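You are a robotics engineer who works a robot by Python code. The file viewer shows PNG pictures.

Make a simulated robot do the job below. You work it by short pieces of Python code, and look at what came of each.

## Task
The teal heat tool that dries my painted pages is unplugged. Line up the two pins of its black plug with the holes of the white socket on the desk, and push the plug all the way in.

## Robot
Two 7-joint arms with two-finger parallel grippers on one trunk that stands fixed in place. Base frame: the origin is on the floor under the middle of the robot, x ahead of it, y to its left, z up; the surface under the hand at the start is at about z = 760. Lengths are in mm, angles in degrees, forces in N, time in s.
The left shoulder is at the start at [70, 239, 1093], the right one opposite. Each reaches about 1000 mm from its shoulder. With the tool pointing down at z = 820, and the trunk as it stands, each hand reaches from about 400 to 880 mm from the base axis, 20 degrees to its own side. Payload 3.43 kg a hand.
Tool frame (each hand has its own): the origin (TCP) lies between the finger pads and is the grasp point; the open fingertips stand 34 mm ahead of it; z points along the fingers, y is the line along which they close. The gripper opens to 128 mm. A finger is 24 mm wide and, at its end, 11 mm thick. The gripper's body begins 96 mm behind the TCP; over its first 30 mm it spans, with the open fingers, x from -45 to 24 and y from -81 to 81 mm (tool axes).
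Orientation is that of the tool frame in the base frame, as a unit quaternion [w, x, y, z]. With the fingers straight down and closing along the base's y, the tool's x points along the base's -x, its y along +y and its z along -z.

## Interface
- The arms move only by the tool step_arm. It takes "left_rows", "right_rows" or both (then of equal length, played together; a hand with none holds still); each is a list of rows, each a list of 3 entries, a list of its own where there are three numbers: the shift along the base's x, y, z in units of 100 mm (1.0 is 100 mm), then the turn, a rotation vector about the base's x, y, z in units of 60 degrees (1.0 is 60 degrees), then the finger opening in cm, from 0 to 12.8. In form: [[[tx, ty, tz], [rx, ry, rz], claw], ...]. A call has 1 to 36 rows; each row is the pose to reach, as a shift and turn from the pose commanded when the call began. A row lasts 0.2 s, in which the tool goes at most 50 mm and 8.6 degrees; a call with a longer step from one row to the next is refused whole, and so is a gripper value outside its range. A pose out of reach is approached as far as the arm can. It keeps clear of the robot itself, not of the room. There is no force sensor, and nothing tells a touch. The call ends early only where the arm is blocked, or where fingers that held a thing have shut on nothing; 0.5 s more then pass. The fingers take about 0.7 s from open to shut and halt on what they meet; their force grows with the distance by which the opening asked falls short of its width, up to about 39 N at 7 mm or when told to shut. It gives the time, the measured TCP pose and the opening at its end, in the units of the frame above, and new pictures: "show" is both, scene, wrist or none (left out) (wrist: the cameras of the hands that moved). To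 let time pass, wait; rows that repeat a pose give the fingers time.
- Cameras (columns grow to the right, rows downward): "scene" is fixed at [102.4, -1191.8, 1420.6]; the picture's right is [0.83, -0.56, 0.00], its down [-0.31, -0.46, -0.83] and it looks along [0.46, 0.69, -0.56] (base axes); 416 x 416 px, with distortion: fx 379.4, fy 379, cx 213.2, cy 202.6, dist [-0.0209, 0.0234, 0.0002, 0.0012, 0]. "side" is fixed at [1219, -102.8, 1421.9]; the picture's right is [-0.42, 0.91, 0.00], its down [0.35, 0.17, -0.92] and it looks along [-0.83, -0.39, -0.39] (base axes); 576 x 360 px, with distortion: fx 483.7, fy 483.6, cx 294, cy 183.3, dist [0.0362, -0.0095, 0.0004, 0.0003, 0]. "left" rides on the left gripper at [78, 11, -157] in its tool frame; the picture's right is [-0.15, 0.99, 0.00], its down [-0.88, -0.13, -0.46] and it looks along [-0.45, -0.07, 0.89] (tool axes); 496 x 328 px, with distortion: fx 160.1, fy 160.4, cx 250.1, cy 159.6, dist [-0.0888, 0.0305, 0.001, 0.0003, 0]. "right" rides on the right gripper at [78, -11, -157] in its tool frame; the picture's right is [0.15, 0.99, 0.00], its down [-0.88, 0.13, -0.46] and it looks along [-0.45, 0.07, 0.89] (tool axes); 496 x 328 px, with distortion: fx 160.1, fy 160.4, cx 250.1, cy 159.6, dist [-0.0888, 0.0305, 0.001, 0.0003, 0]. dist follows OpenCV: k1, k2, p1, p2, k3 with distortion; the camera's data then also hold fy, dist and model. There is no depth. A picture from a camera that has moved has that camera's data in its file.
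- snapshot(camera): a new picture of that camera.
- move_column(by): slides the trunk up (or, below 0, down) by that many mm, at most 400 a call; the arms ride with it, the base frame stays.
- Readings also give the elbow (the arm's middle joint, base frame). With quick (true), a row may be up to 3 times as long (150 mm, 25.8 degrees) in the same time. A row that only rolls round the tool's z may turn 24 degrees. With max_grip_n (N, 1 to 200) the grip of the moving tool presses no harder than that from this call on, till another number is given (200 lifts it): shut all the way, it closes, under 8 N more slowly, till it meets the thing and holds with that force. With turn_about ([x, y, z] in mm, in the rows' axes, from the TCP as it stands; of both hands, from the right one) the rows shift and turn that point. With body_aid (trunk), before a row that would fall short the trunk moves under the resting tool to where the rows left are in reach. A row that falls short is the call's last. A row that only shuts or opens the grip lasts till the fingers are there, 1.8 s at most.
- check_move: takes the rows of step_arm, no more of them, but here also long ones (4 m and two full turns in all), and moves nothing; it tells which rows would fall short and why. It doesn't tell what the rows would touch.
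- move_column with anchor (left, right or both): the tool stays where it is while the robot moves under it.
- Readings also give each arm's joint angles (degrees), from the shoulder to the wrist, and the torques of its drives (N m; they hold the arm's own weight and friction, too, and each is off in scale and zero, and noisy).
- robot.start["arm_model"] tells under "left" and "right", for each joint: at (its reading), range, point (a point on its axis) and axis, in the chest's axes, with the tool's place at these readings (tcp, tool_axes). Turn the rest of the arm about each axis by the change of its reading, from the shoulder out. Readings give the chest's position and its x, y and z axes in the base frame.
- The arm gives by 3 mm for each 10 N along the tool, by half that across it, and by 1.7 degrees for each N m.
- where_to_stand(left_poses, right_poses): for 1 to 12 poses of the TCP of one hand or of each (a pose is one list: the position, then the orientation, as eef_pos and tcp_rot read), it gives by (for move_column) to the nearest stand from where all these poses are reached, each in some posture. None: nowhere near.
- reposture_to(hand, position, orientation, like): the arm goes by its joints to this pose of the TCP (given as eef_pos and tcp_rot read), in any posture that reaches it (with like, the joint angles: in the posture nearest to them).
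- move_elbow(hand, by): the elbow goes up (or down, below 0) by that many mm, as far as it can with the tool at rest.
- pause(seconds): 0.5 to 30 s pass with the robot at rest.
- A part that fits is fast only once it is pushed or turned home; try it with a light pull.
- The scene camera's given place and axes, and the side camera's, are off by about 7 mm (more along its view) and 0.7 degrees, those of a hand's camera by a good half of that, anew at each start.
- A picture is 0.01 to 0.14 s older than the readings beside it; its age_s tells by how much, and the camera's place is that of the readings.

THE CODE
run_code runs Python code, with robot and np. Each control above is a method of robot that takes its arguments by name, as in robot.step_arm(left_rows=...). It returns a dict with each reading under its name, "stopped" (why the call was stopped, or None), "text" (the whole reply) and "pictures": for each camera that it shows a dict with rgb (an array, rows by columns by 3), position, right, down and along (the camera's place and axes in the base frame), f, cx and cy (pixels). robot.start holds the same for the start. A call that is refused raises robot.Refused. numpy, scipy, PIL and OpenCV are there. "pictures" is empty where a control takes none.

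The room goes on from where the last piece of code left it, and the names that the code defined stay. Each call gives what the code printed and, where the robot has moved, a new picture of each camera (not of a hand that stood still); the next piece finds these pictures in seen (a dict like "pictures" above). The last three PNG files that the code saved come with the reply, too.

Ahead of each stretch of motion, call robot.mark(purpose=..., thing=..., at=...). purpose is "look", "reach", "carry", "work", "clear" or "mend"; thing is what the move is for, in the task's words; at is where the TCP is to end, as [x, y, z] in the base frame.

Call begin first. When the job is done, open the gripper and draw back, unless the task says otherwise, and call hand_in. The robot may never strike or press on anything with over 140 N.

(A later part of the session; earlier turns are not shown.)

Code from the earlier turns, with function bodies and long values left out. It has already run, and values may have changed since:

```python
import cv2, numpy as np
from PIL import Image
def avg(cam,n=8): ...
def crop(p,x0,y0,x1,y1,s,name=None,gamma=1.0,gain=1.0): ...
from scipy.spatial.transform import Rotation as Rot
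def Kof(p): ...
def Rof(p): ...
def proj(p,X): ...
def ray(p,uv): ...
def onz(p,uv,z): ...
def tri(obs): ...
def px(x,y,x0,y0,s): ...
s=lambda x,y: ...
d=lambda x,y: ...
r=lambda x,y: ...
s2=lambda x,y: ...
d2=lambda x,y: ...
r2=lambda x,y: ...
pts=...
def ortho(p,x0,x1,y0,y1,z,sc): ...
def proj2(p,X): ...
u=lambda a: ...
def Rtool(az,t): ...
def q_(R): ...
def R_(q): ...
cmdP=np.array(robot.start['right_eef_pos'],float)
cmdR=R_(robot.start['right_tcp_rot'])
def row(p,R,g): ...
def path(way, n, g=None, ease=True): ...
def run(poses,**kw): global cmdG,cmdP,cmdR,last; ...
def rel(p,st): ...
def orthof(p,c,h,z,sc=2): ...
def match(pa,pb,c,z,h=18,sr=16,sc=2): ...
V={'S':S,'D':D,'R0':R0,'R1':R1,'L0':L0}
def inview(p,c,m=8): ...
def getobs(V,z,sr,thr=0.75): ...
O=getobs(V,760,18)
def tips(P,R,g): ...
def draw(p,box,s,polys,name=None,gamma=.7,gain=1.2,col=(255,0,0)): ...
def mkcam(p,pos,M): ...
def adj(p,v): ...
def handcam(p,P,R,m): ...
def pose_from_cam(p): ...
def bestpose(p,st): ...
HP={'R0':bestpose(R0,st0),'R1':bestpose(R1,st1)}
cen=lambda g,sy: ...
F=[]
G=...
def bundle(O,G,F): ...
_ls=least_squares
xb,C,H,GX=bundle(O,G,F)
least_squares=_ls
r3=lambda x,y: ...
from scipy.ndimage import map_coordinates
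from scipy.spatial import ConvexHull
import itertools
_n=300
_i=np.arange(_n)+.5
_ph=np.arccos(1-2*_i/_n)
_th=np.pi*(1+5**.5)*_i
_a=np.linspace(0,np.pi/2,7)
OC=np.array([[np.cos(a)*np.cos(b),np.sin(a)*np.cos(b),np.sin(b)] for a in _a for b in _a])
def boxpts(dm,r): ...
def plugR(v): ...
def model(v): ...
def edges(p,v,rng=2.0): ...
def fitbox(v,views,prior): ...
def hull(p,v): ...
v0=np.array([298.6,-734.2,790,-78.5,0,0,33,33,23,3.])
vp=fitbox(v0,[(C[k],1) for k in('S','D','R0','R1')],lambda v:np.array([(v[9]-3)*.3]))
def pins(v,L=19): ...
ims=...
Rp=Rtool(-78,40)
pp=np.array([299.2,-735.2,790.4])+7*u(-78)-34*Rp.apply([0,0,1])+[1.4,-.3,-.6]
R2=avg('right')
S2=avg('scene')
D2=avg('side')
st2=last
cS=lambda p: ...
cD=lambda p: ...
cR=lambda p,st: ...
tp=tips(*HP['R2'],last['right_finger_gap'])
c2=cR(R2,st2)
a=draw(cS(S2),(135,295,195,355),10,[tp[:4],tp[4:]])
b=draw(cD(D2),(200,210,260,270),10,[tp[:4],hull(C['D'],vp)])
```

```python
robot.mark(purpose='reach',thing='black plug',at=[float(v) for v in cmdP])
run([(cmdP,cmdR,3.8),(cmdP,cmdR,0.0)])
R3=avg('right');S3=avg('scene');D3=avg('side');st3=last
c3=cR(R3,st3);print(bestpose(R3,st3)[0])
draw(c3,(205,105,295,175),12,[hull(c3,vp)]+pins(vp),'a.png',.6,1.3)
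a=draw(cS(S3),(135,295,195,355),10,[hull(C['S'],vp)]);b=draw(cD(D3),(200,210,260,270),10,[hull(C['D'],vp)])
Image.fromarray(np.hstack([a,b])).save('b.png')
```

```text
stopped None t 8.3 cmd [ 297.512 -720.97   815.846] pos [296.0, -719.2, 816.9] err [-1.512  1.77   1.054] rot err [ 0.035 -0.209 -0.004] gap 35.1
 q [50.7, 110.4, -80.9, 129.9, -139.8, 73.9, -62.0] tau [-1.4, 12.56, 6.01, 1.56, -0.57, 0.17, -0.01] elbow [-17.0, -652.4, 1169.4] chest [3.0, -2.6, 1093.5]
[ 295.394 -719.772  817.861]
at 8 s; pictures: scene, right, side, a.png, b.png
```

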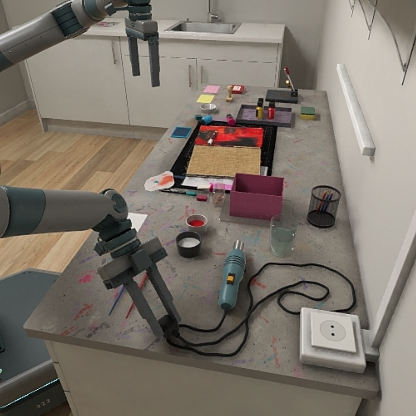

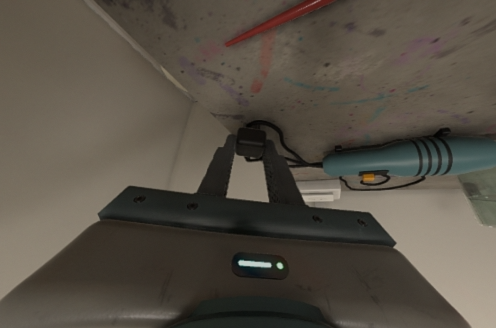

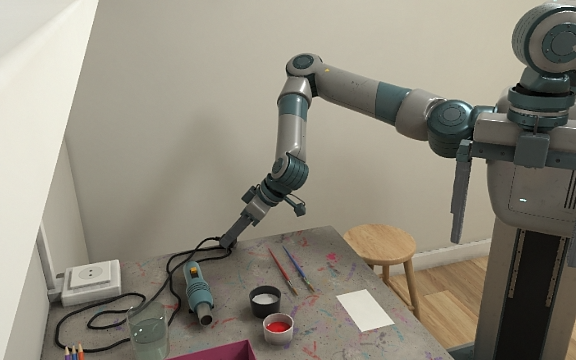

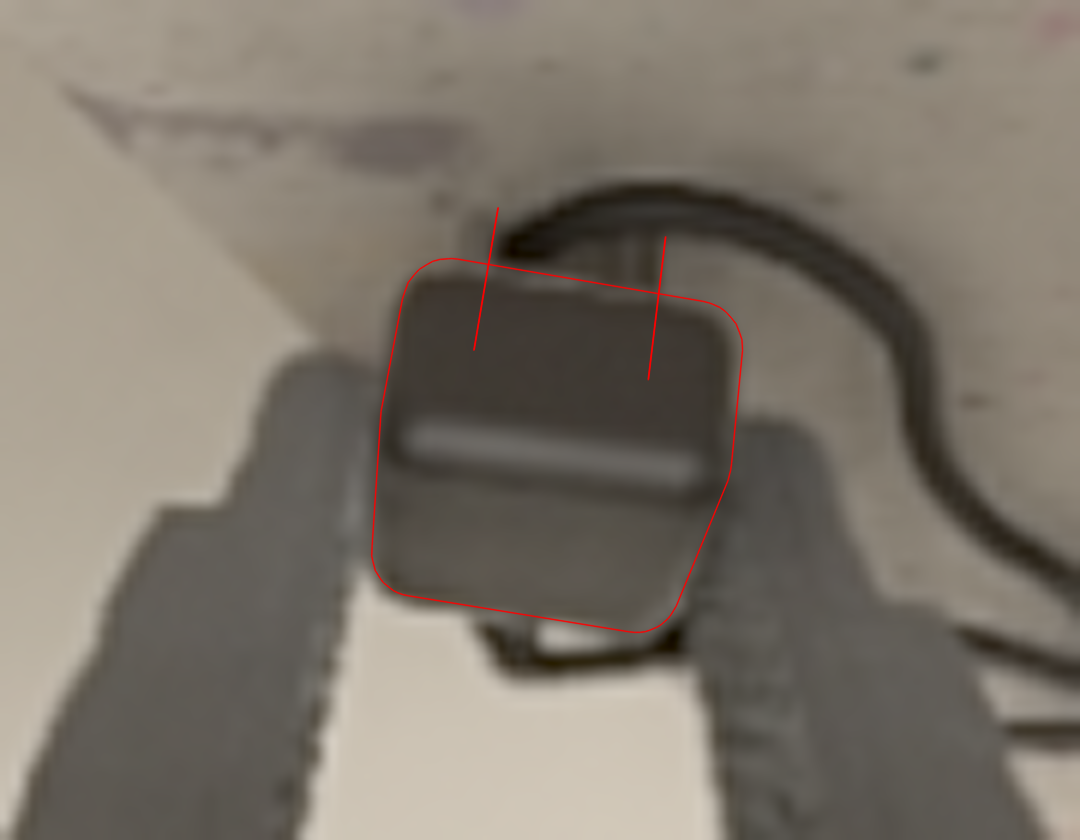

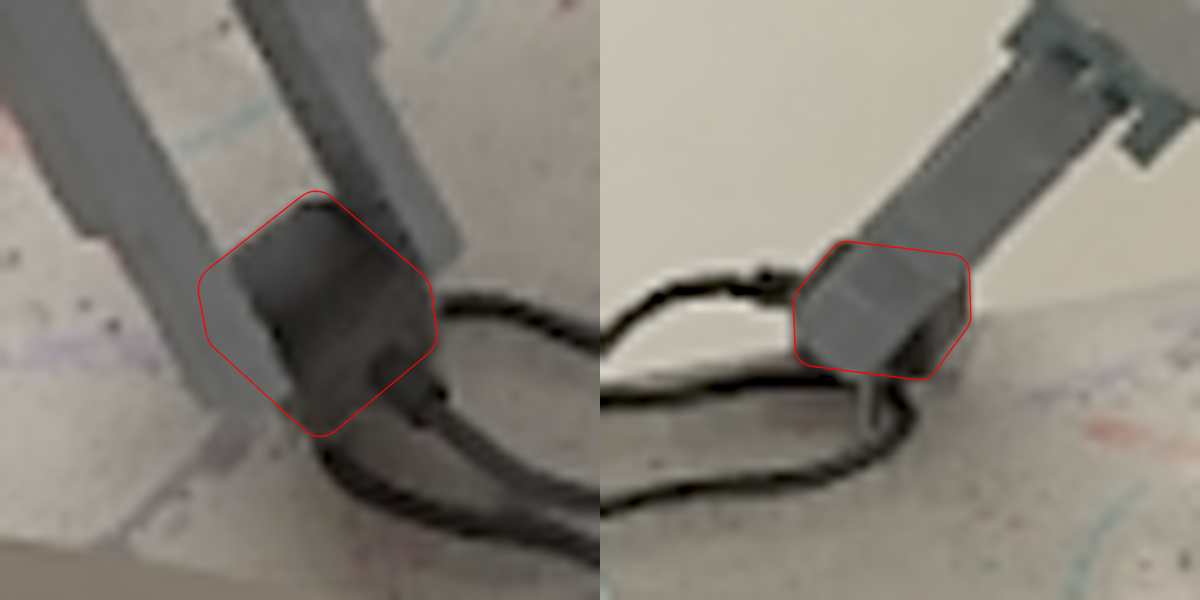

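```python
Pg=np.array([295.8,-719.5,817.0]);Rg=Rp
tip_t=Rg.inv().apply(np.array([299.0,-735.6,760.2])-Pg);print(tip_t)
Rs=Rtool(-45.5,40);hc=(GX[0]+GX[1])/2
robot.mark(purpose='carry',thing='black plug',at=[float(v) for v in hc+[0,0,5]-Rs.apply(tip_t)])
Rm=Rtool(-52,40);pm=np.array([490,-845,840])-Rm.apply(tip_t)
run(path(([cmdP+[0,0,75],cmdP+[50,-25,95],pm],Rm),14))
R4=avg('right');S4=avg('scene');D4=avg('side');st4=last
crop(R4,180,90,320,190,8,'a.png',.7,1.3)
crop(S4,140,220,400,400,4,'b.png');crop(D4,30,180,260,360,4,'c.png');
```

```text
[23.937 -0.217 54.062]
stopped None t 11.9 cmd [ 480.066 -831.932  896.8  ] pos [477.0, -830.2, 897.9] err [-3.066  1.732  1.1  ] rot err [-0.186 -0.126 -0.044] gap 35.1
 q [50.5, 99.5, -59.7, 96.7, -121.3, 57.7, -115.9] tau [4.93, 15.05, 8.85, 0.62, -0.57, -0.61, -0.03] elbow [47.8, -663.8, 1135.4] chest [3.3, -2.8, 1093.3]
at 12 s; pictures: scene, right, side, a.png, b.png, c.png
```

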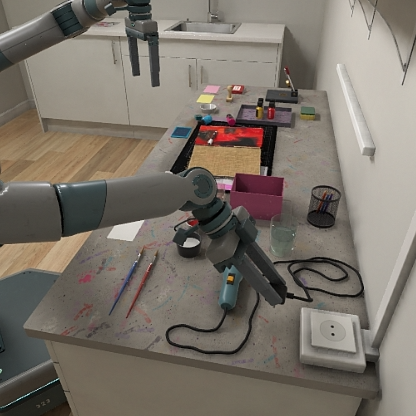

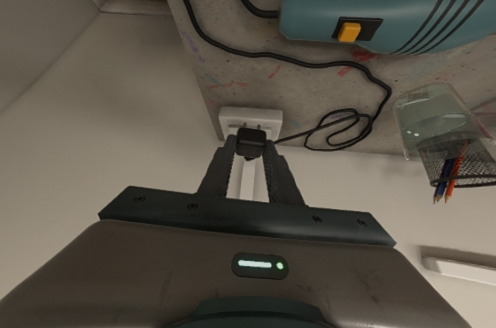

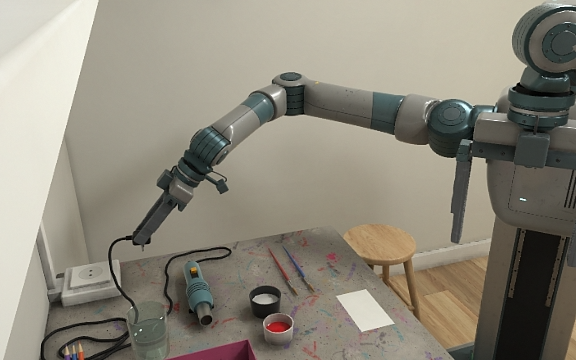

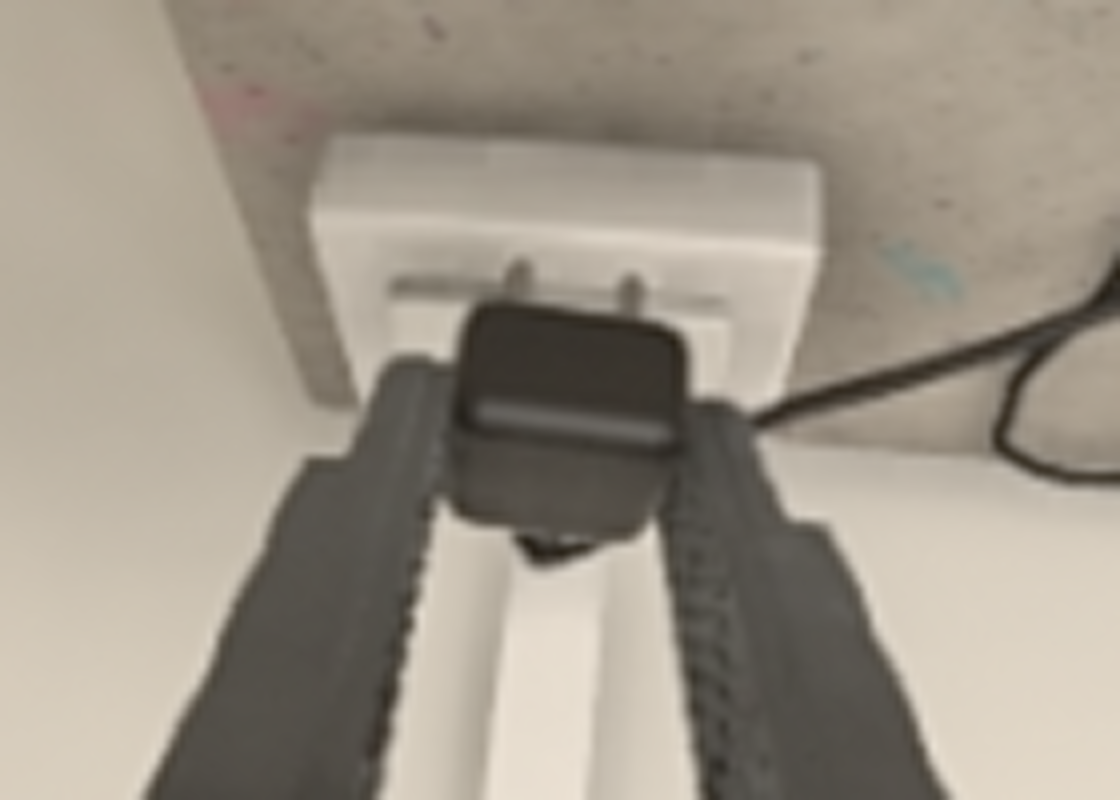

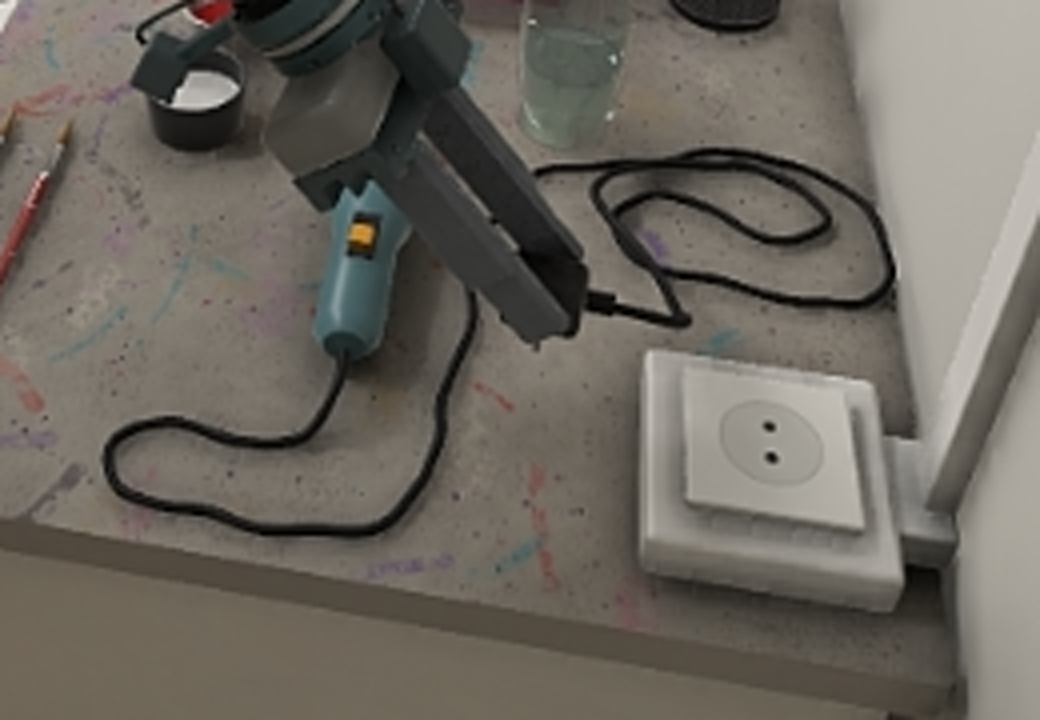

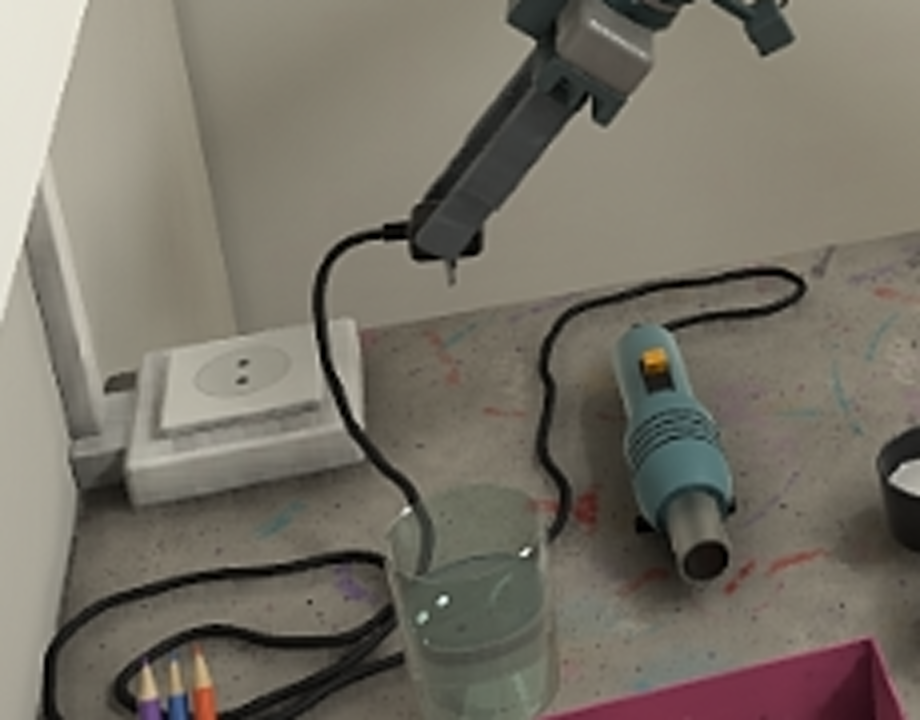

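```python
P4,Q4=bestpose(R4,st4);print(P4)
Rpl=Rg.inv()*Rot.from_euler('ZYX',[-78,0,0],degrees=True)
def plugv(P,R,tt=None,Rl=None):
    tt=tip_t if tt is None else tt;Rl=Rpl if Rl is None else Rl
    Rw=R*Rl;return np.r_[P+R.apply(tt)+Rw.apply([0,0,30.3]),Rw.as_euler('ZYX',degrees=True),vp[6:]]
v4=plugv(P4,Q4);print(v4)
c4=cR(R4,st4);plate=[GX[2],GX[3],GX[4],GX[2]+GX[4]-GX[3]]
draw(c4,(215,100,290,165),14,[hull(c4,v4),plate]+pins(v4),'a.png',.8,1.3)
draw(cD(D4),(115,220,165,262),22,[hull(cD(D4),v4)]+pins(v4),'b.png',.7,1.3)
draw(cS(S4),(252,277,302,315),22,[hull(cS(S4),v4)]+pins(v4),'c.png',.7,1.3);
```

```text
[ 476.778 -830.559  898.065]
[ 486.819 -843.761  871.672  -51.989   -0.372   -0.004   38.428   34.306   22.641    4.779]
at 12 s; pictures: a.png, b.png, c.png
```

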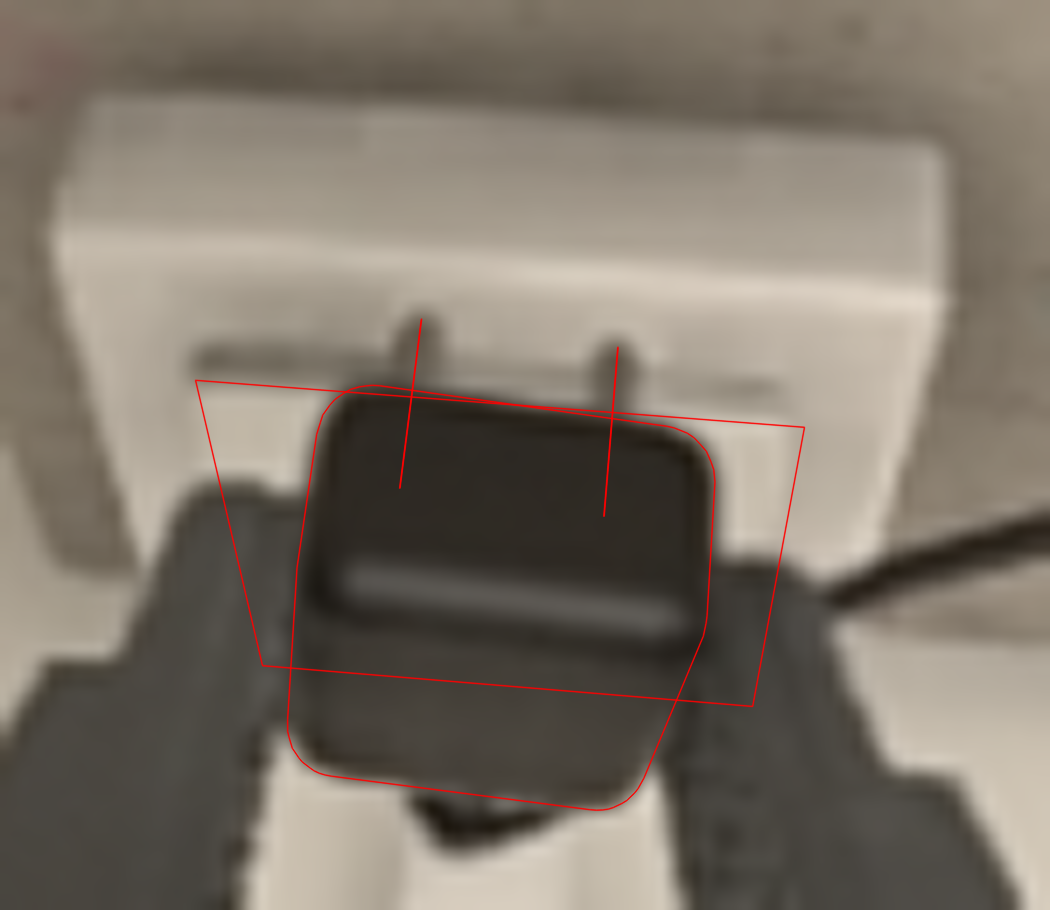

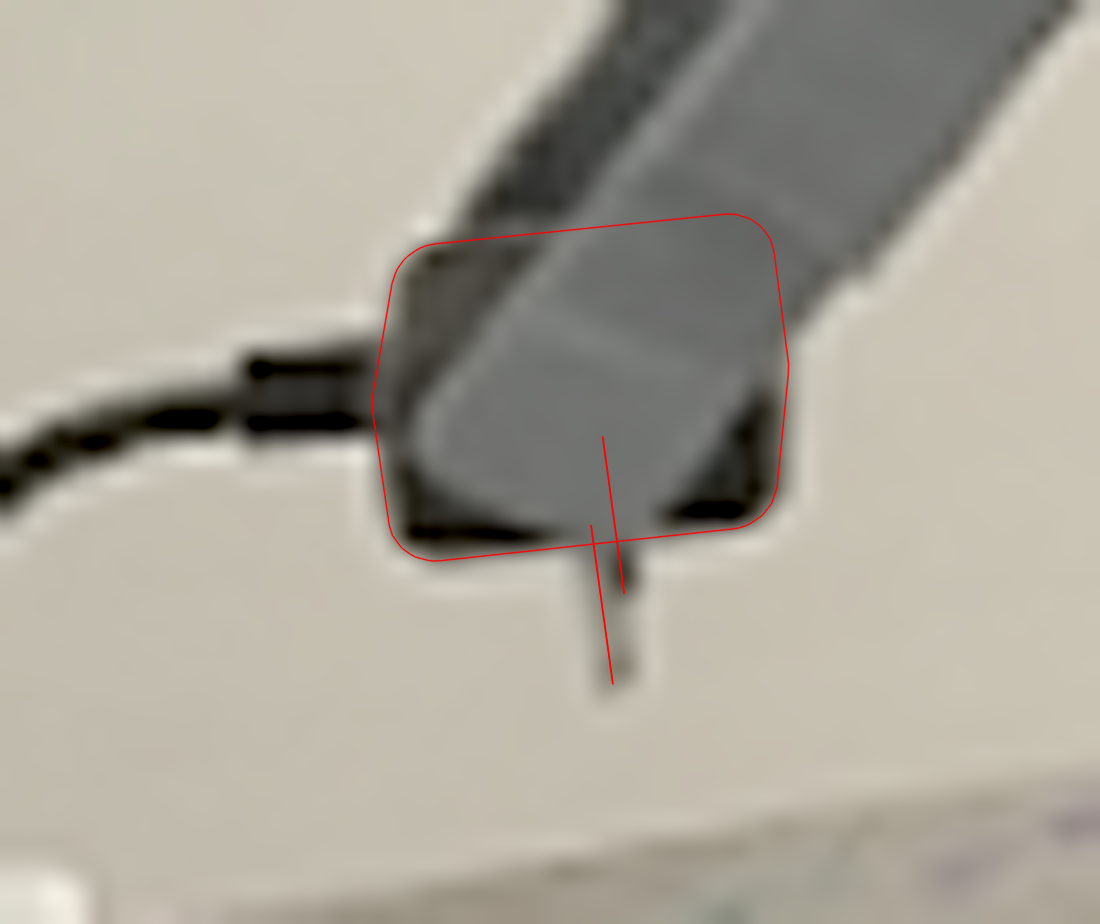

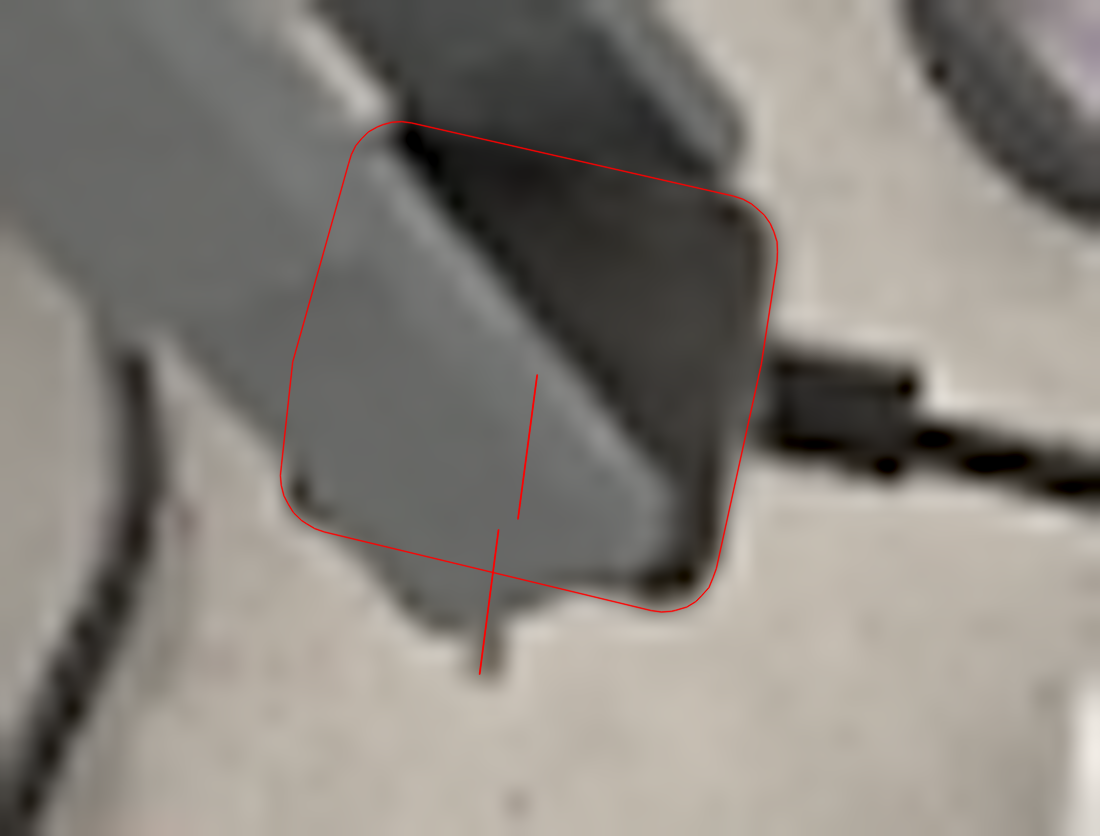

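```python
vf=fitbox(v4,[(c4,1),(cD(D4),1),(cS(S4),.5)],lambda v:np.r_[(v[6:]-[38,34,22,4.5])*2,v[3]-v4[3],v[5]-v4[5]])
print('hole dir',np.degrees(np.arctan2(*(GX[0]-GX[1])[1::-1])),np.degrees(np.arctan2(*(GX[2]-GX[3])[1::-1])),np.degrees(np.arctan2(*(GX[4]-GX[3])[1::-1])))
Rs=Rtool(-45.2,40+float(np.clip(vf[4],-1.2,0)))
tgt=hc+[0,0,8]-Rs.apply(tip_t)+[3.3,-1.4,-1.3]
robot.mark(purpose='carry',thing='black plug',at=[float(v) for v in tgt])
run(path(([tgt+[-12,12,28],tgt],Rs),9))
R5=avg('right');S5=avg('scene');D5=avg('side');st5=last
def holes(): return [h+2.5*np.array([u(a) for a in range(0,360,20)]) for h in GX[:2]]
def show(Rr,Ss,Dd,st,ov=True):
    Pn,Qn=bestpose(Rr,st);v=plugv(Pn,Qn);print('tip-hole',Pn+Qn.apply(tip_t)-hc,v[3:6])
    c=cR(Rr,st);L=(lambda c:[hull(c,v),plate]+pins(v)+holes()) if ov else (lambda c:[])
    draw(c,(215,95,292,160),14,L(c),'a.png',.9,1.3)
    draw(cD(Dd),(62,245,120,293),19,L(cD(Dd)),'b.png',.8,1.2)
    draw(cS(Ss),(305,300,365,355),18,L(cS(Ss)),'c.png',.8,1.2)
show(R5,S5,D5,st5)
```

```text
[ 486.595 -843.448  871.816  -52.321   -2.137    0.544   38.311   34.278   22.038    4.565] rms 0.2484062056043238 [94, 52, 49]
hole dir 44.008385203473 44.78739378502805 -44.47839226247733
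stopped None t 14.1 cmd [ 558.358 -924.057  863.073] pos [556.2, -923.6, 864.6] err [-2.158  0.457  1.527] rot err [ 0.207 -0.118 -0.08 ] gap 35.1
 q [53.7, 82.6, -53.0, 62.4, -112.5, 53.6, -150.0] tau [10.0, 15.7, 7.29, 1.93, -0.32, -0.99, 0.0] elbow [149.4, -662.5, 1061.0] chest [3.9, -3.8, 1092.8]
tip-hole [ 1.619 -0.751  7.881] [-45.256   1.216   0.148]
at 14 s; pictures: scene, right, side, a.png, b.png, c.png
```

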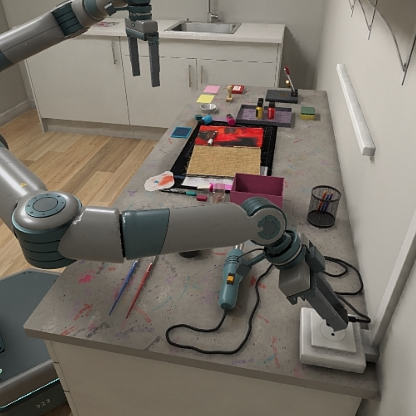

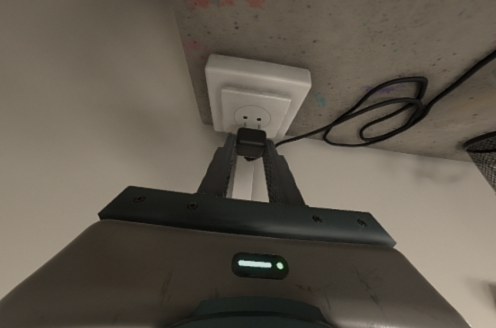

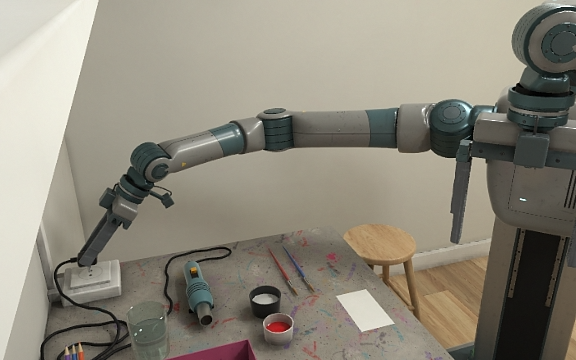

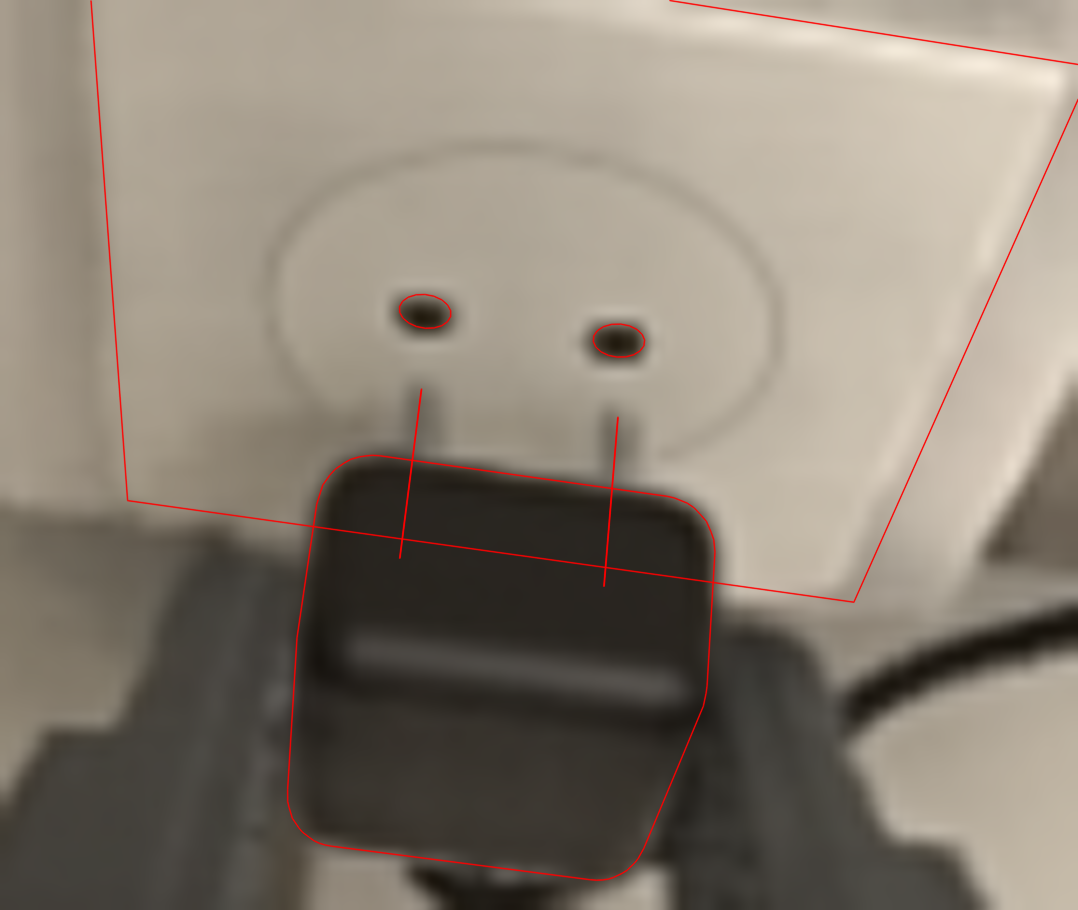

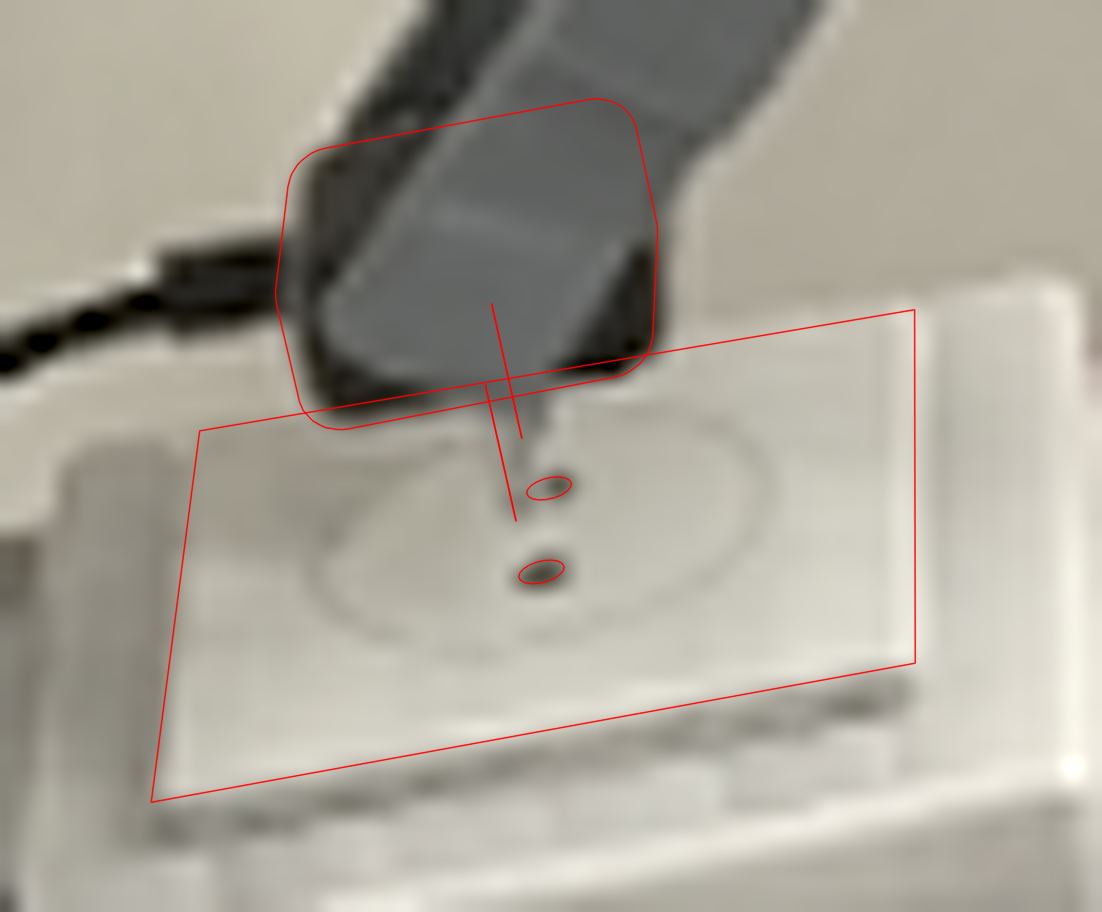

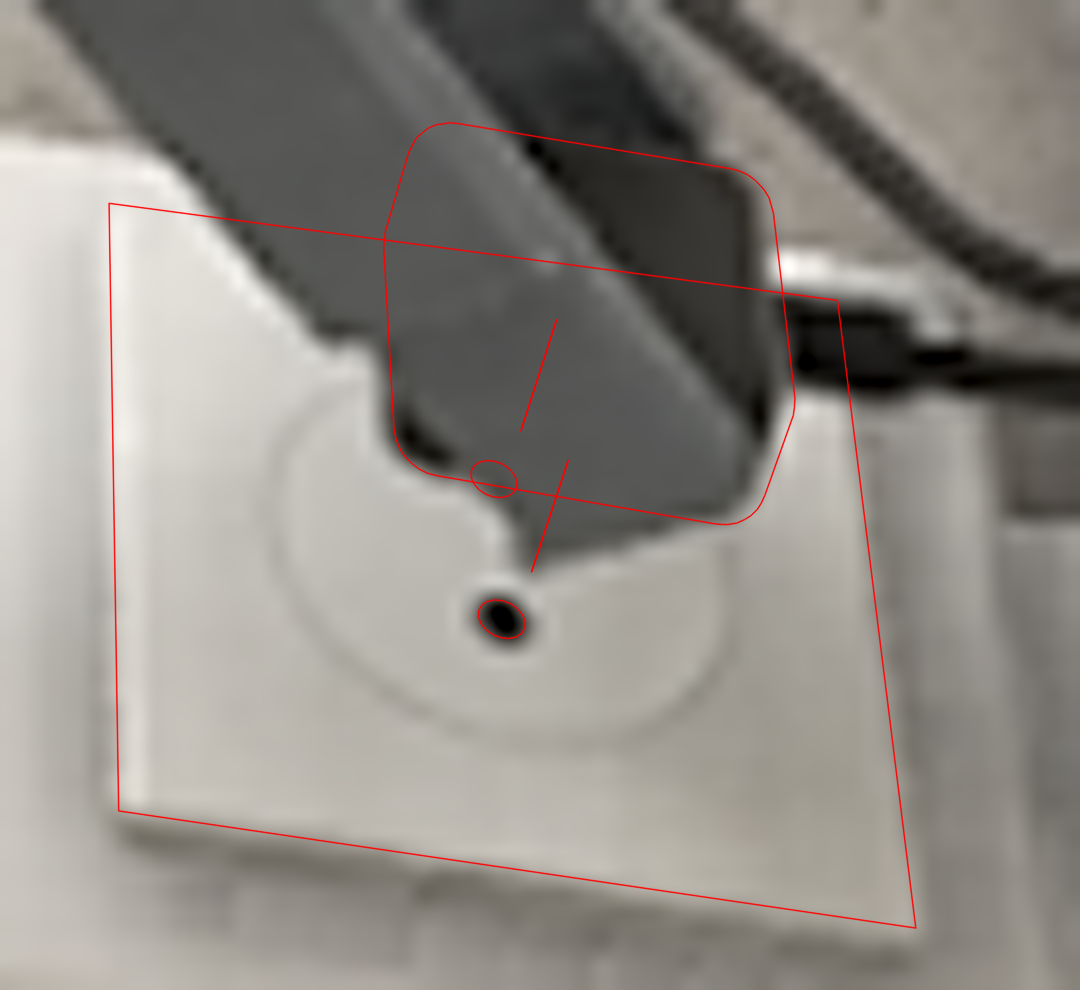

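```python
P5,Q5=bestpose(R5,st5);c5=cR(R5,st5);v5=plugv(P5,Q5)
fw,lf=u(-45.2),u(44.8);B=np.array([fw,lf,[0,0,1]])
def blob(p,uv,r=3):
    g=p['rgb'].mean(2);x,y=np.round(uv).astype(int);w=g[y-r:y+r+1,x-r-1:x+r+2];w=np.clip(np.percentile(w,70)-w-5,0,None)
    yy,xx=np.mgrid[y-r:y+r+1,x-r-1:x+r+2];return np.array([(w*xx).sum(),(w*yy).sum()])/w.sum()
hs=[]
for h in GX[:2]:
    b=blob(c5,proj2(c5,h)[0]);hs.append(onz(c5,b,h[2]));print(b,proj2(c5,h),B@(hs[-1]-hc))
vf5=fitbox(v5,[(c5,1),(cD(D5),1),(cS(S5),1)],lambda v:np.r_[(v[6:]-[38,34,22,4.5])*2,v[3]-v5[3],v[5]-v5[5]])
print('body',B@(vf5[:3]-hc),'tips',[B@(p[1]-hc) for p in pins(vf5)])
# rectified view on the vertical plane through the pins
def vplane(p,o,ax,w=22,z0=-8,z1=30,sc=22):
    a=np.arange(-w,w,1/sc);z=np.arange(z1,z0,-1/sc);A,Z=np.meshgrid(a,z)
    uv=proj2(p,o+A.reshape(-1,1)*ax+Z.reshape(-1,1)*np.array([0,0,1])).reshape(A.shape+(2,)).astype(np.float32)
    f=cv2.remap(p['rgb'].astype(np.float32),uv[...,0],uv[...,1],cv2.INTER_CUBIC);im=((f-40)*1.8).clip(0,255).astype(np.uint8)
    for t in(-9.5,0,9.5):cv2.line(im,(int((t+w)*sc),0),(int((t+w)*sc),im.shape[0]),(255,0,0),1)
    for t in(0,8,19):cv2.line(im,(0,int((z1-t)*sc)),(im.shape[1],int((z1-t)*sc)),(0,0,255),1)
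    return im,a,z,f.mean(2)
hm=np.mean(hs,0)
im,a,z,f=vplane(c5,hm,lf);Image.fromarray(im).save('a.png')
c54=dict(c5);c54['rgb']=R4['rgb']
im,a,z,f4=vplane(c54,hm,lf);Image.fromarray(im).save('b.png')
for ff in(f,f4):
  pr=ff[(z>10)&(z<13)].mean(0)
  for t in(-9.5,9.5):
    m=abs(a-t-.7)<4.5;w=np.clip(np.linspace(pr[m][0],pr[m][-1],m.sum())-pr[m],0,None);print(t,(w*a[m]).sum()/w.sum()-t)
im,a,z,f=vplane(cD(D5),GX[0],fw);Image.fromarray(im).save('c.png')
```

```text
[258.448 119.075] [[258.707 118.841]] [ 0.698  9.208 -0.007]
[244.74  117.138] [[244.868 116.753]] [ 0.706 -9.576  0.007]
[ 566.704 -933.873  838.255  -45.331    5.574    1.175   37.93    34.038   24.106    4.519] rms 0.43641782763939735 [91, 53, 50]
body [ 0.944  0.578 39.012] tips [array([-2.03 , 10.72 ,  8.307]), array([-2.111, -8.276,  7.919])]
-9.5 1.2264110060168747
9.5 0.8118305520435865
-9.5 0.8330897071359562
9.5 0.5156823735803506
at 14 s; pictures: a.png, b.png, c.png
```

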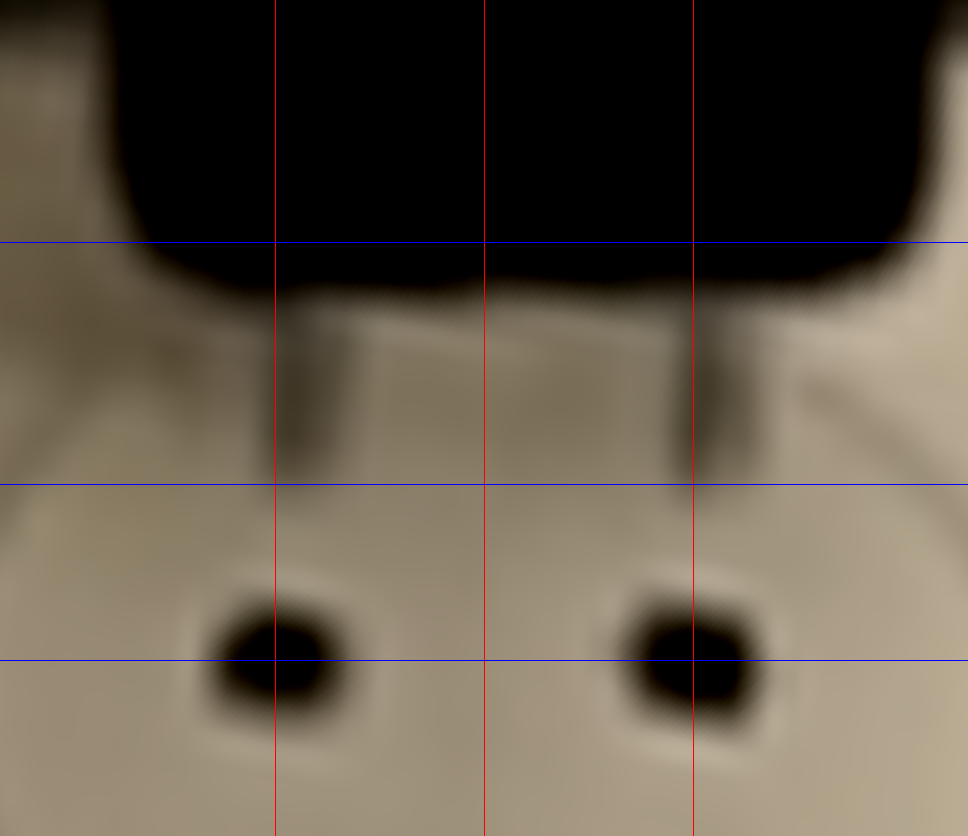

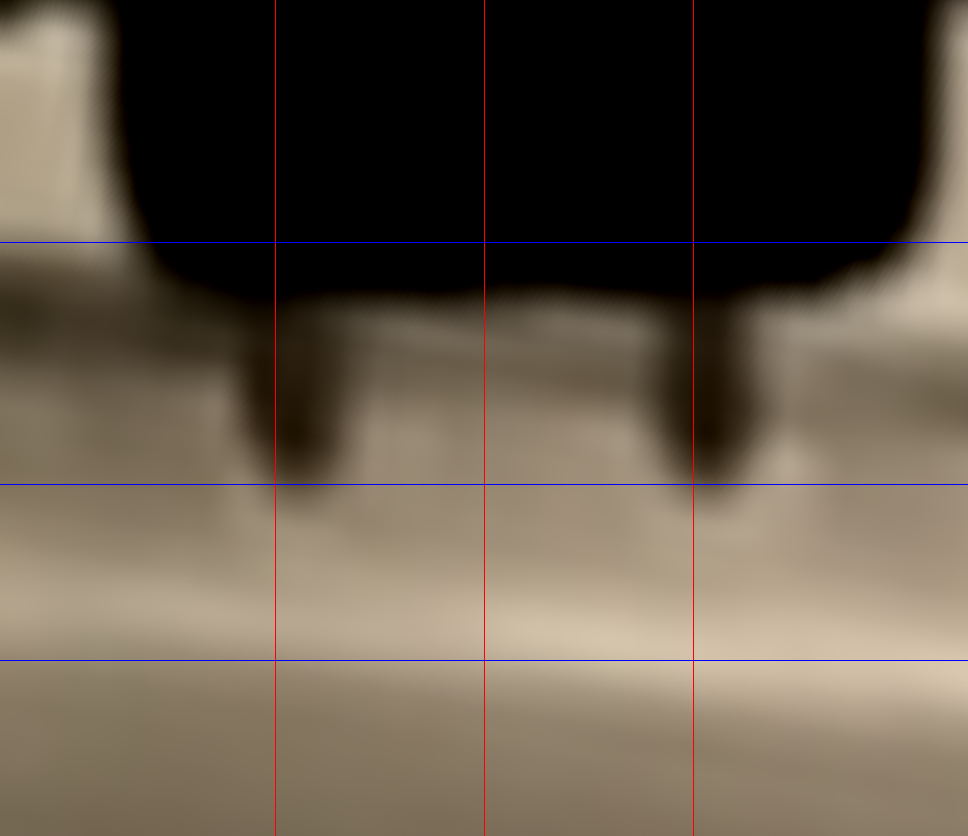

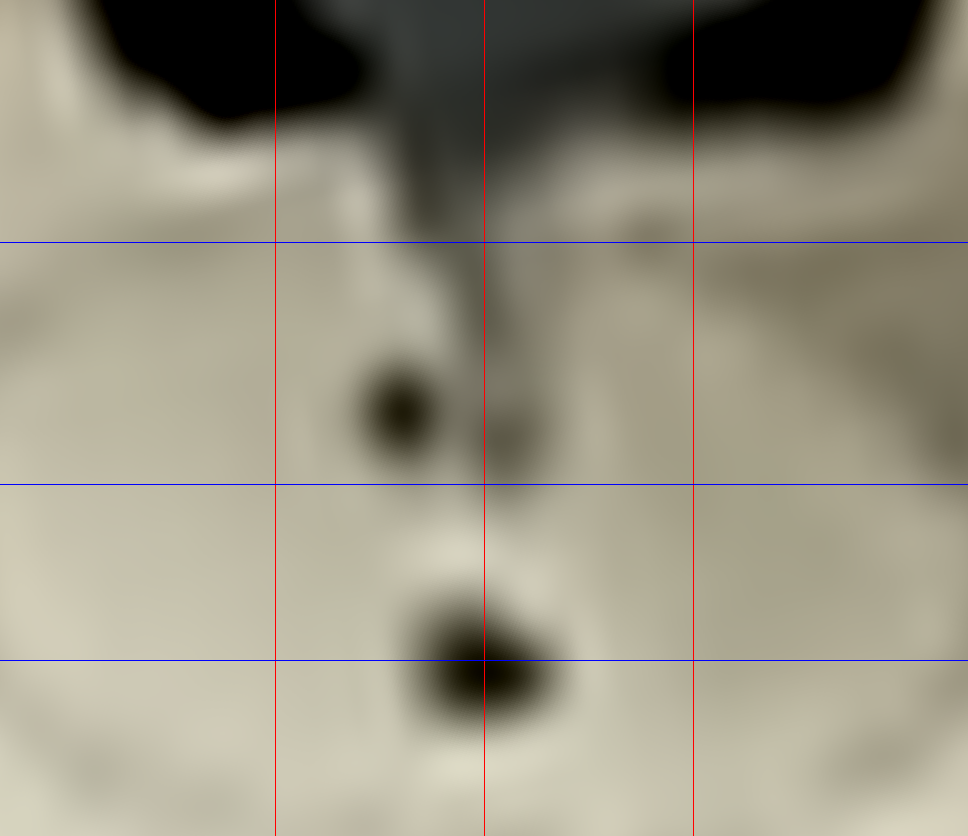

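```python
tgt=cmdP-0.9*lf-0.8*fw+[0,0,-7]
robot.mark(purpose='carry',thing='black plug',at=[float(v) for v in tgt])
run(path(([tgt+[0,0,3.5],tgt],cmdR),3))
R6=avg('right');S6=avg('scene');D6=avg('side');st6=last
def rect(Rr,Ss,Dd,st):
    Pn,Qn=bestpose(Rr,st);print('tip-hole (fw,lf,z)',B@(Pn+Qn.apply(tip_t)-hc),plugv(Pn,Qn)[3:6])
    a=vplane(cR(Rr,st),hc,lf,30,-22,32,12)[0];b=vplane(cD(Dd),GX[0],fw,30,-14,40,12)[0]
    Image.fromarray(np.hstack([a,b])).save('a.png')
    crop(Rr,205,90,300,170,11,'b.png',.8,1.3)
    Image.fromarray(np.hstack([crop(Dd,62,245,120,295,12,None,.8,1.2),crop(Ss,305,302,365,352,12,None,.8,1.2)])).save('c.png')
rect(R6,S6,D6,st6)
```

```text
stopped None t 15.0 cmd [ 557.156 -924.124  856.073] pos [554.0, -924.0, 857.1] err [-3.156  0.124  1.027] rot err [ 0.207 -0.118 -0.08 ] gap 35.1
 q [52.9, 82.7, -53.3, 62.5, -112.3, 52.6, -149.6] tau [9.79, 16.41, 6.75, 2.81, -0.16, -0.94, 0.04] elbow [142.9, -660.3, 1060.0] chest [3.8, -3.8, 1092.8]
tip-hole (fw,lf,z) [ 0.332 -0.82   1.081] [-45.294   1.237   0.206]
at 15 s; pictures: scene, right, side, a.png, b.png, c.png
```

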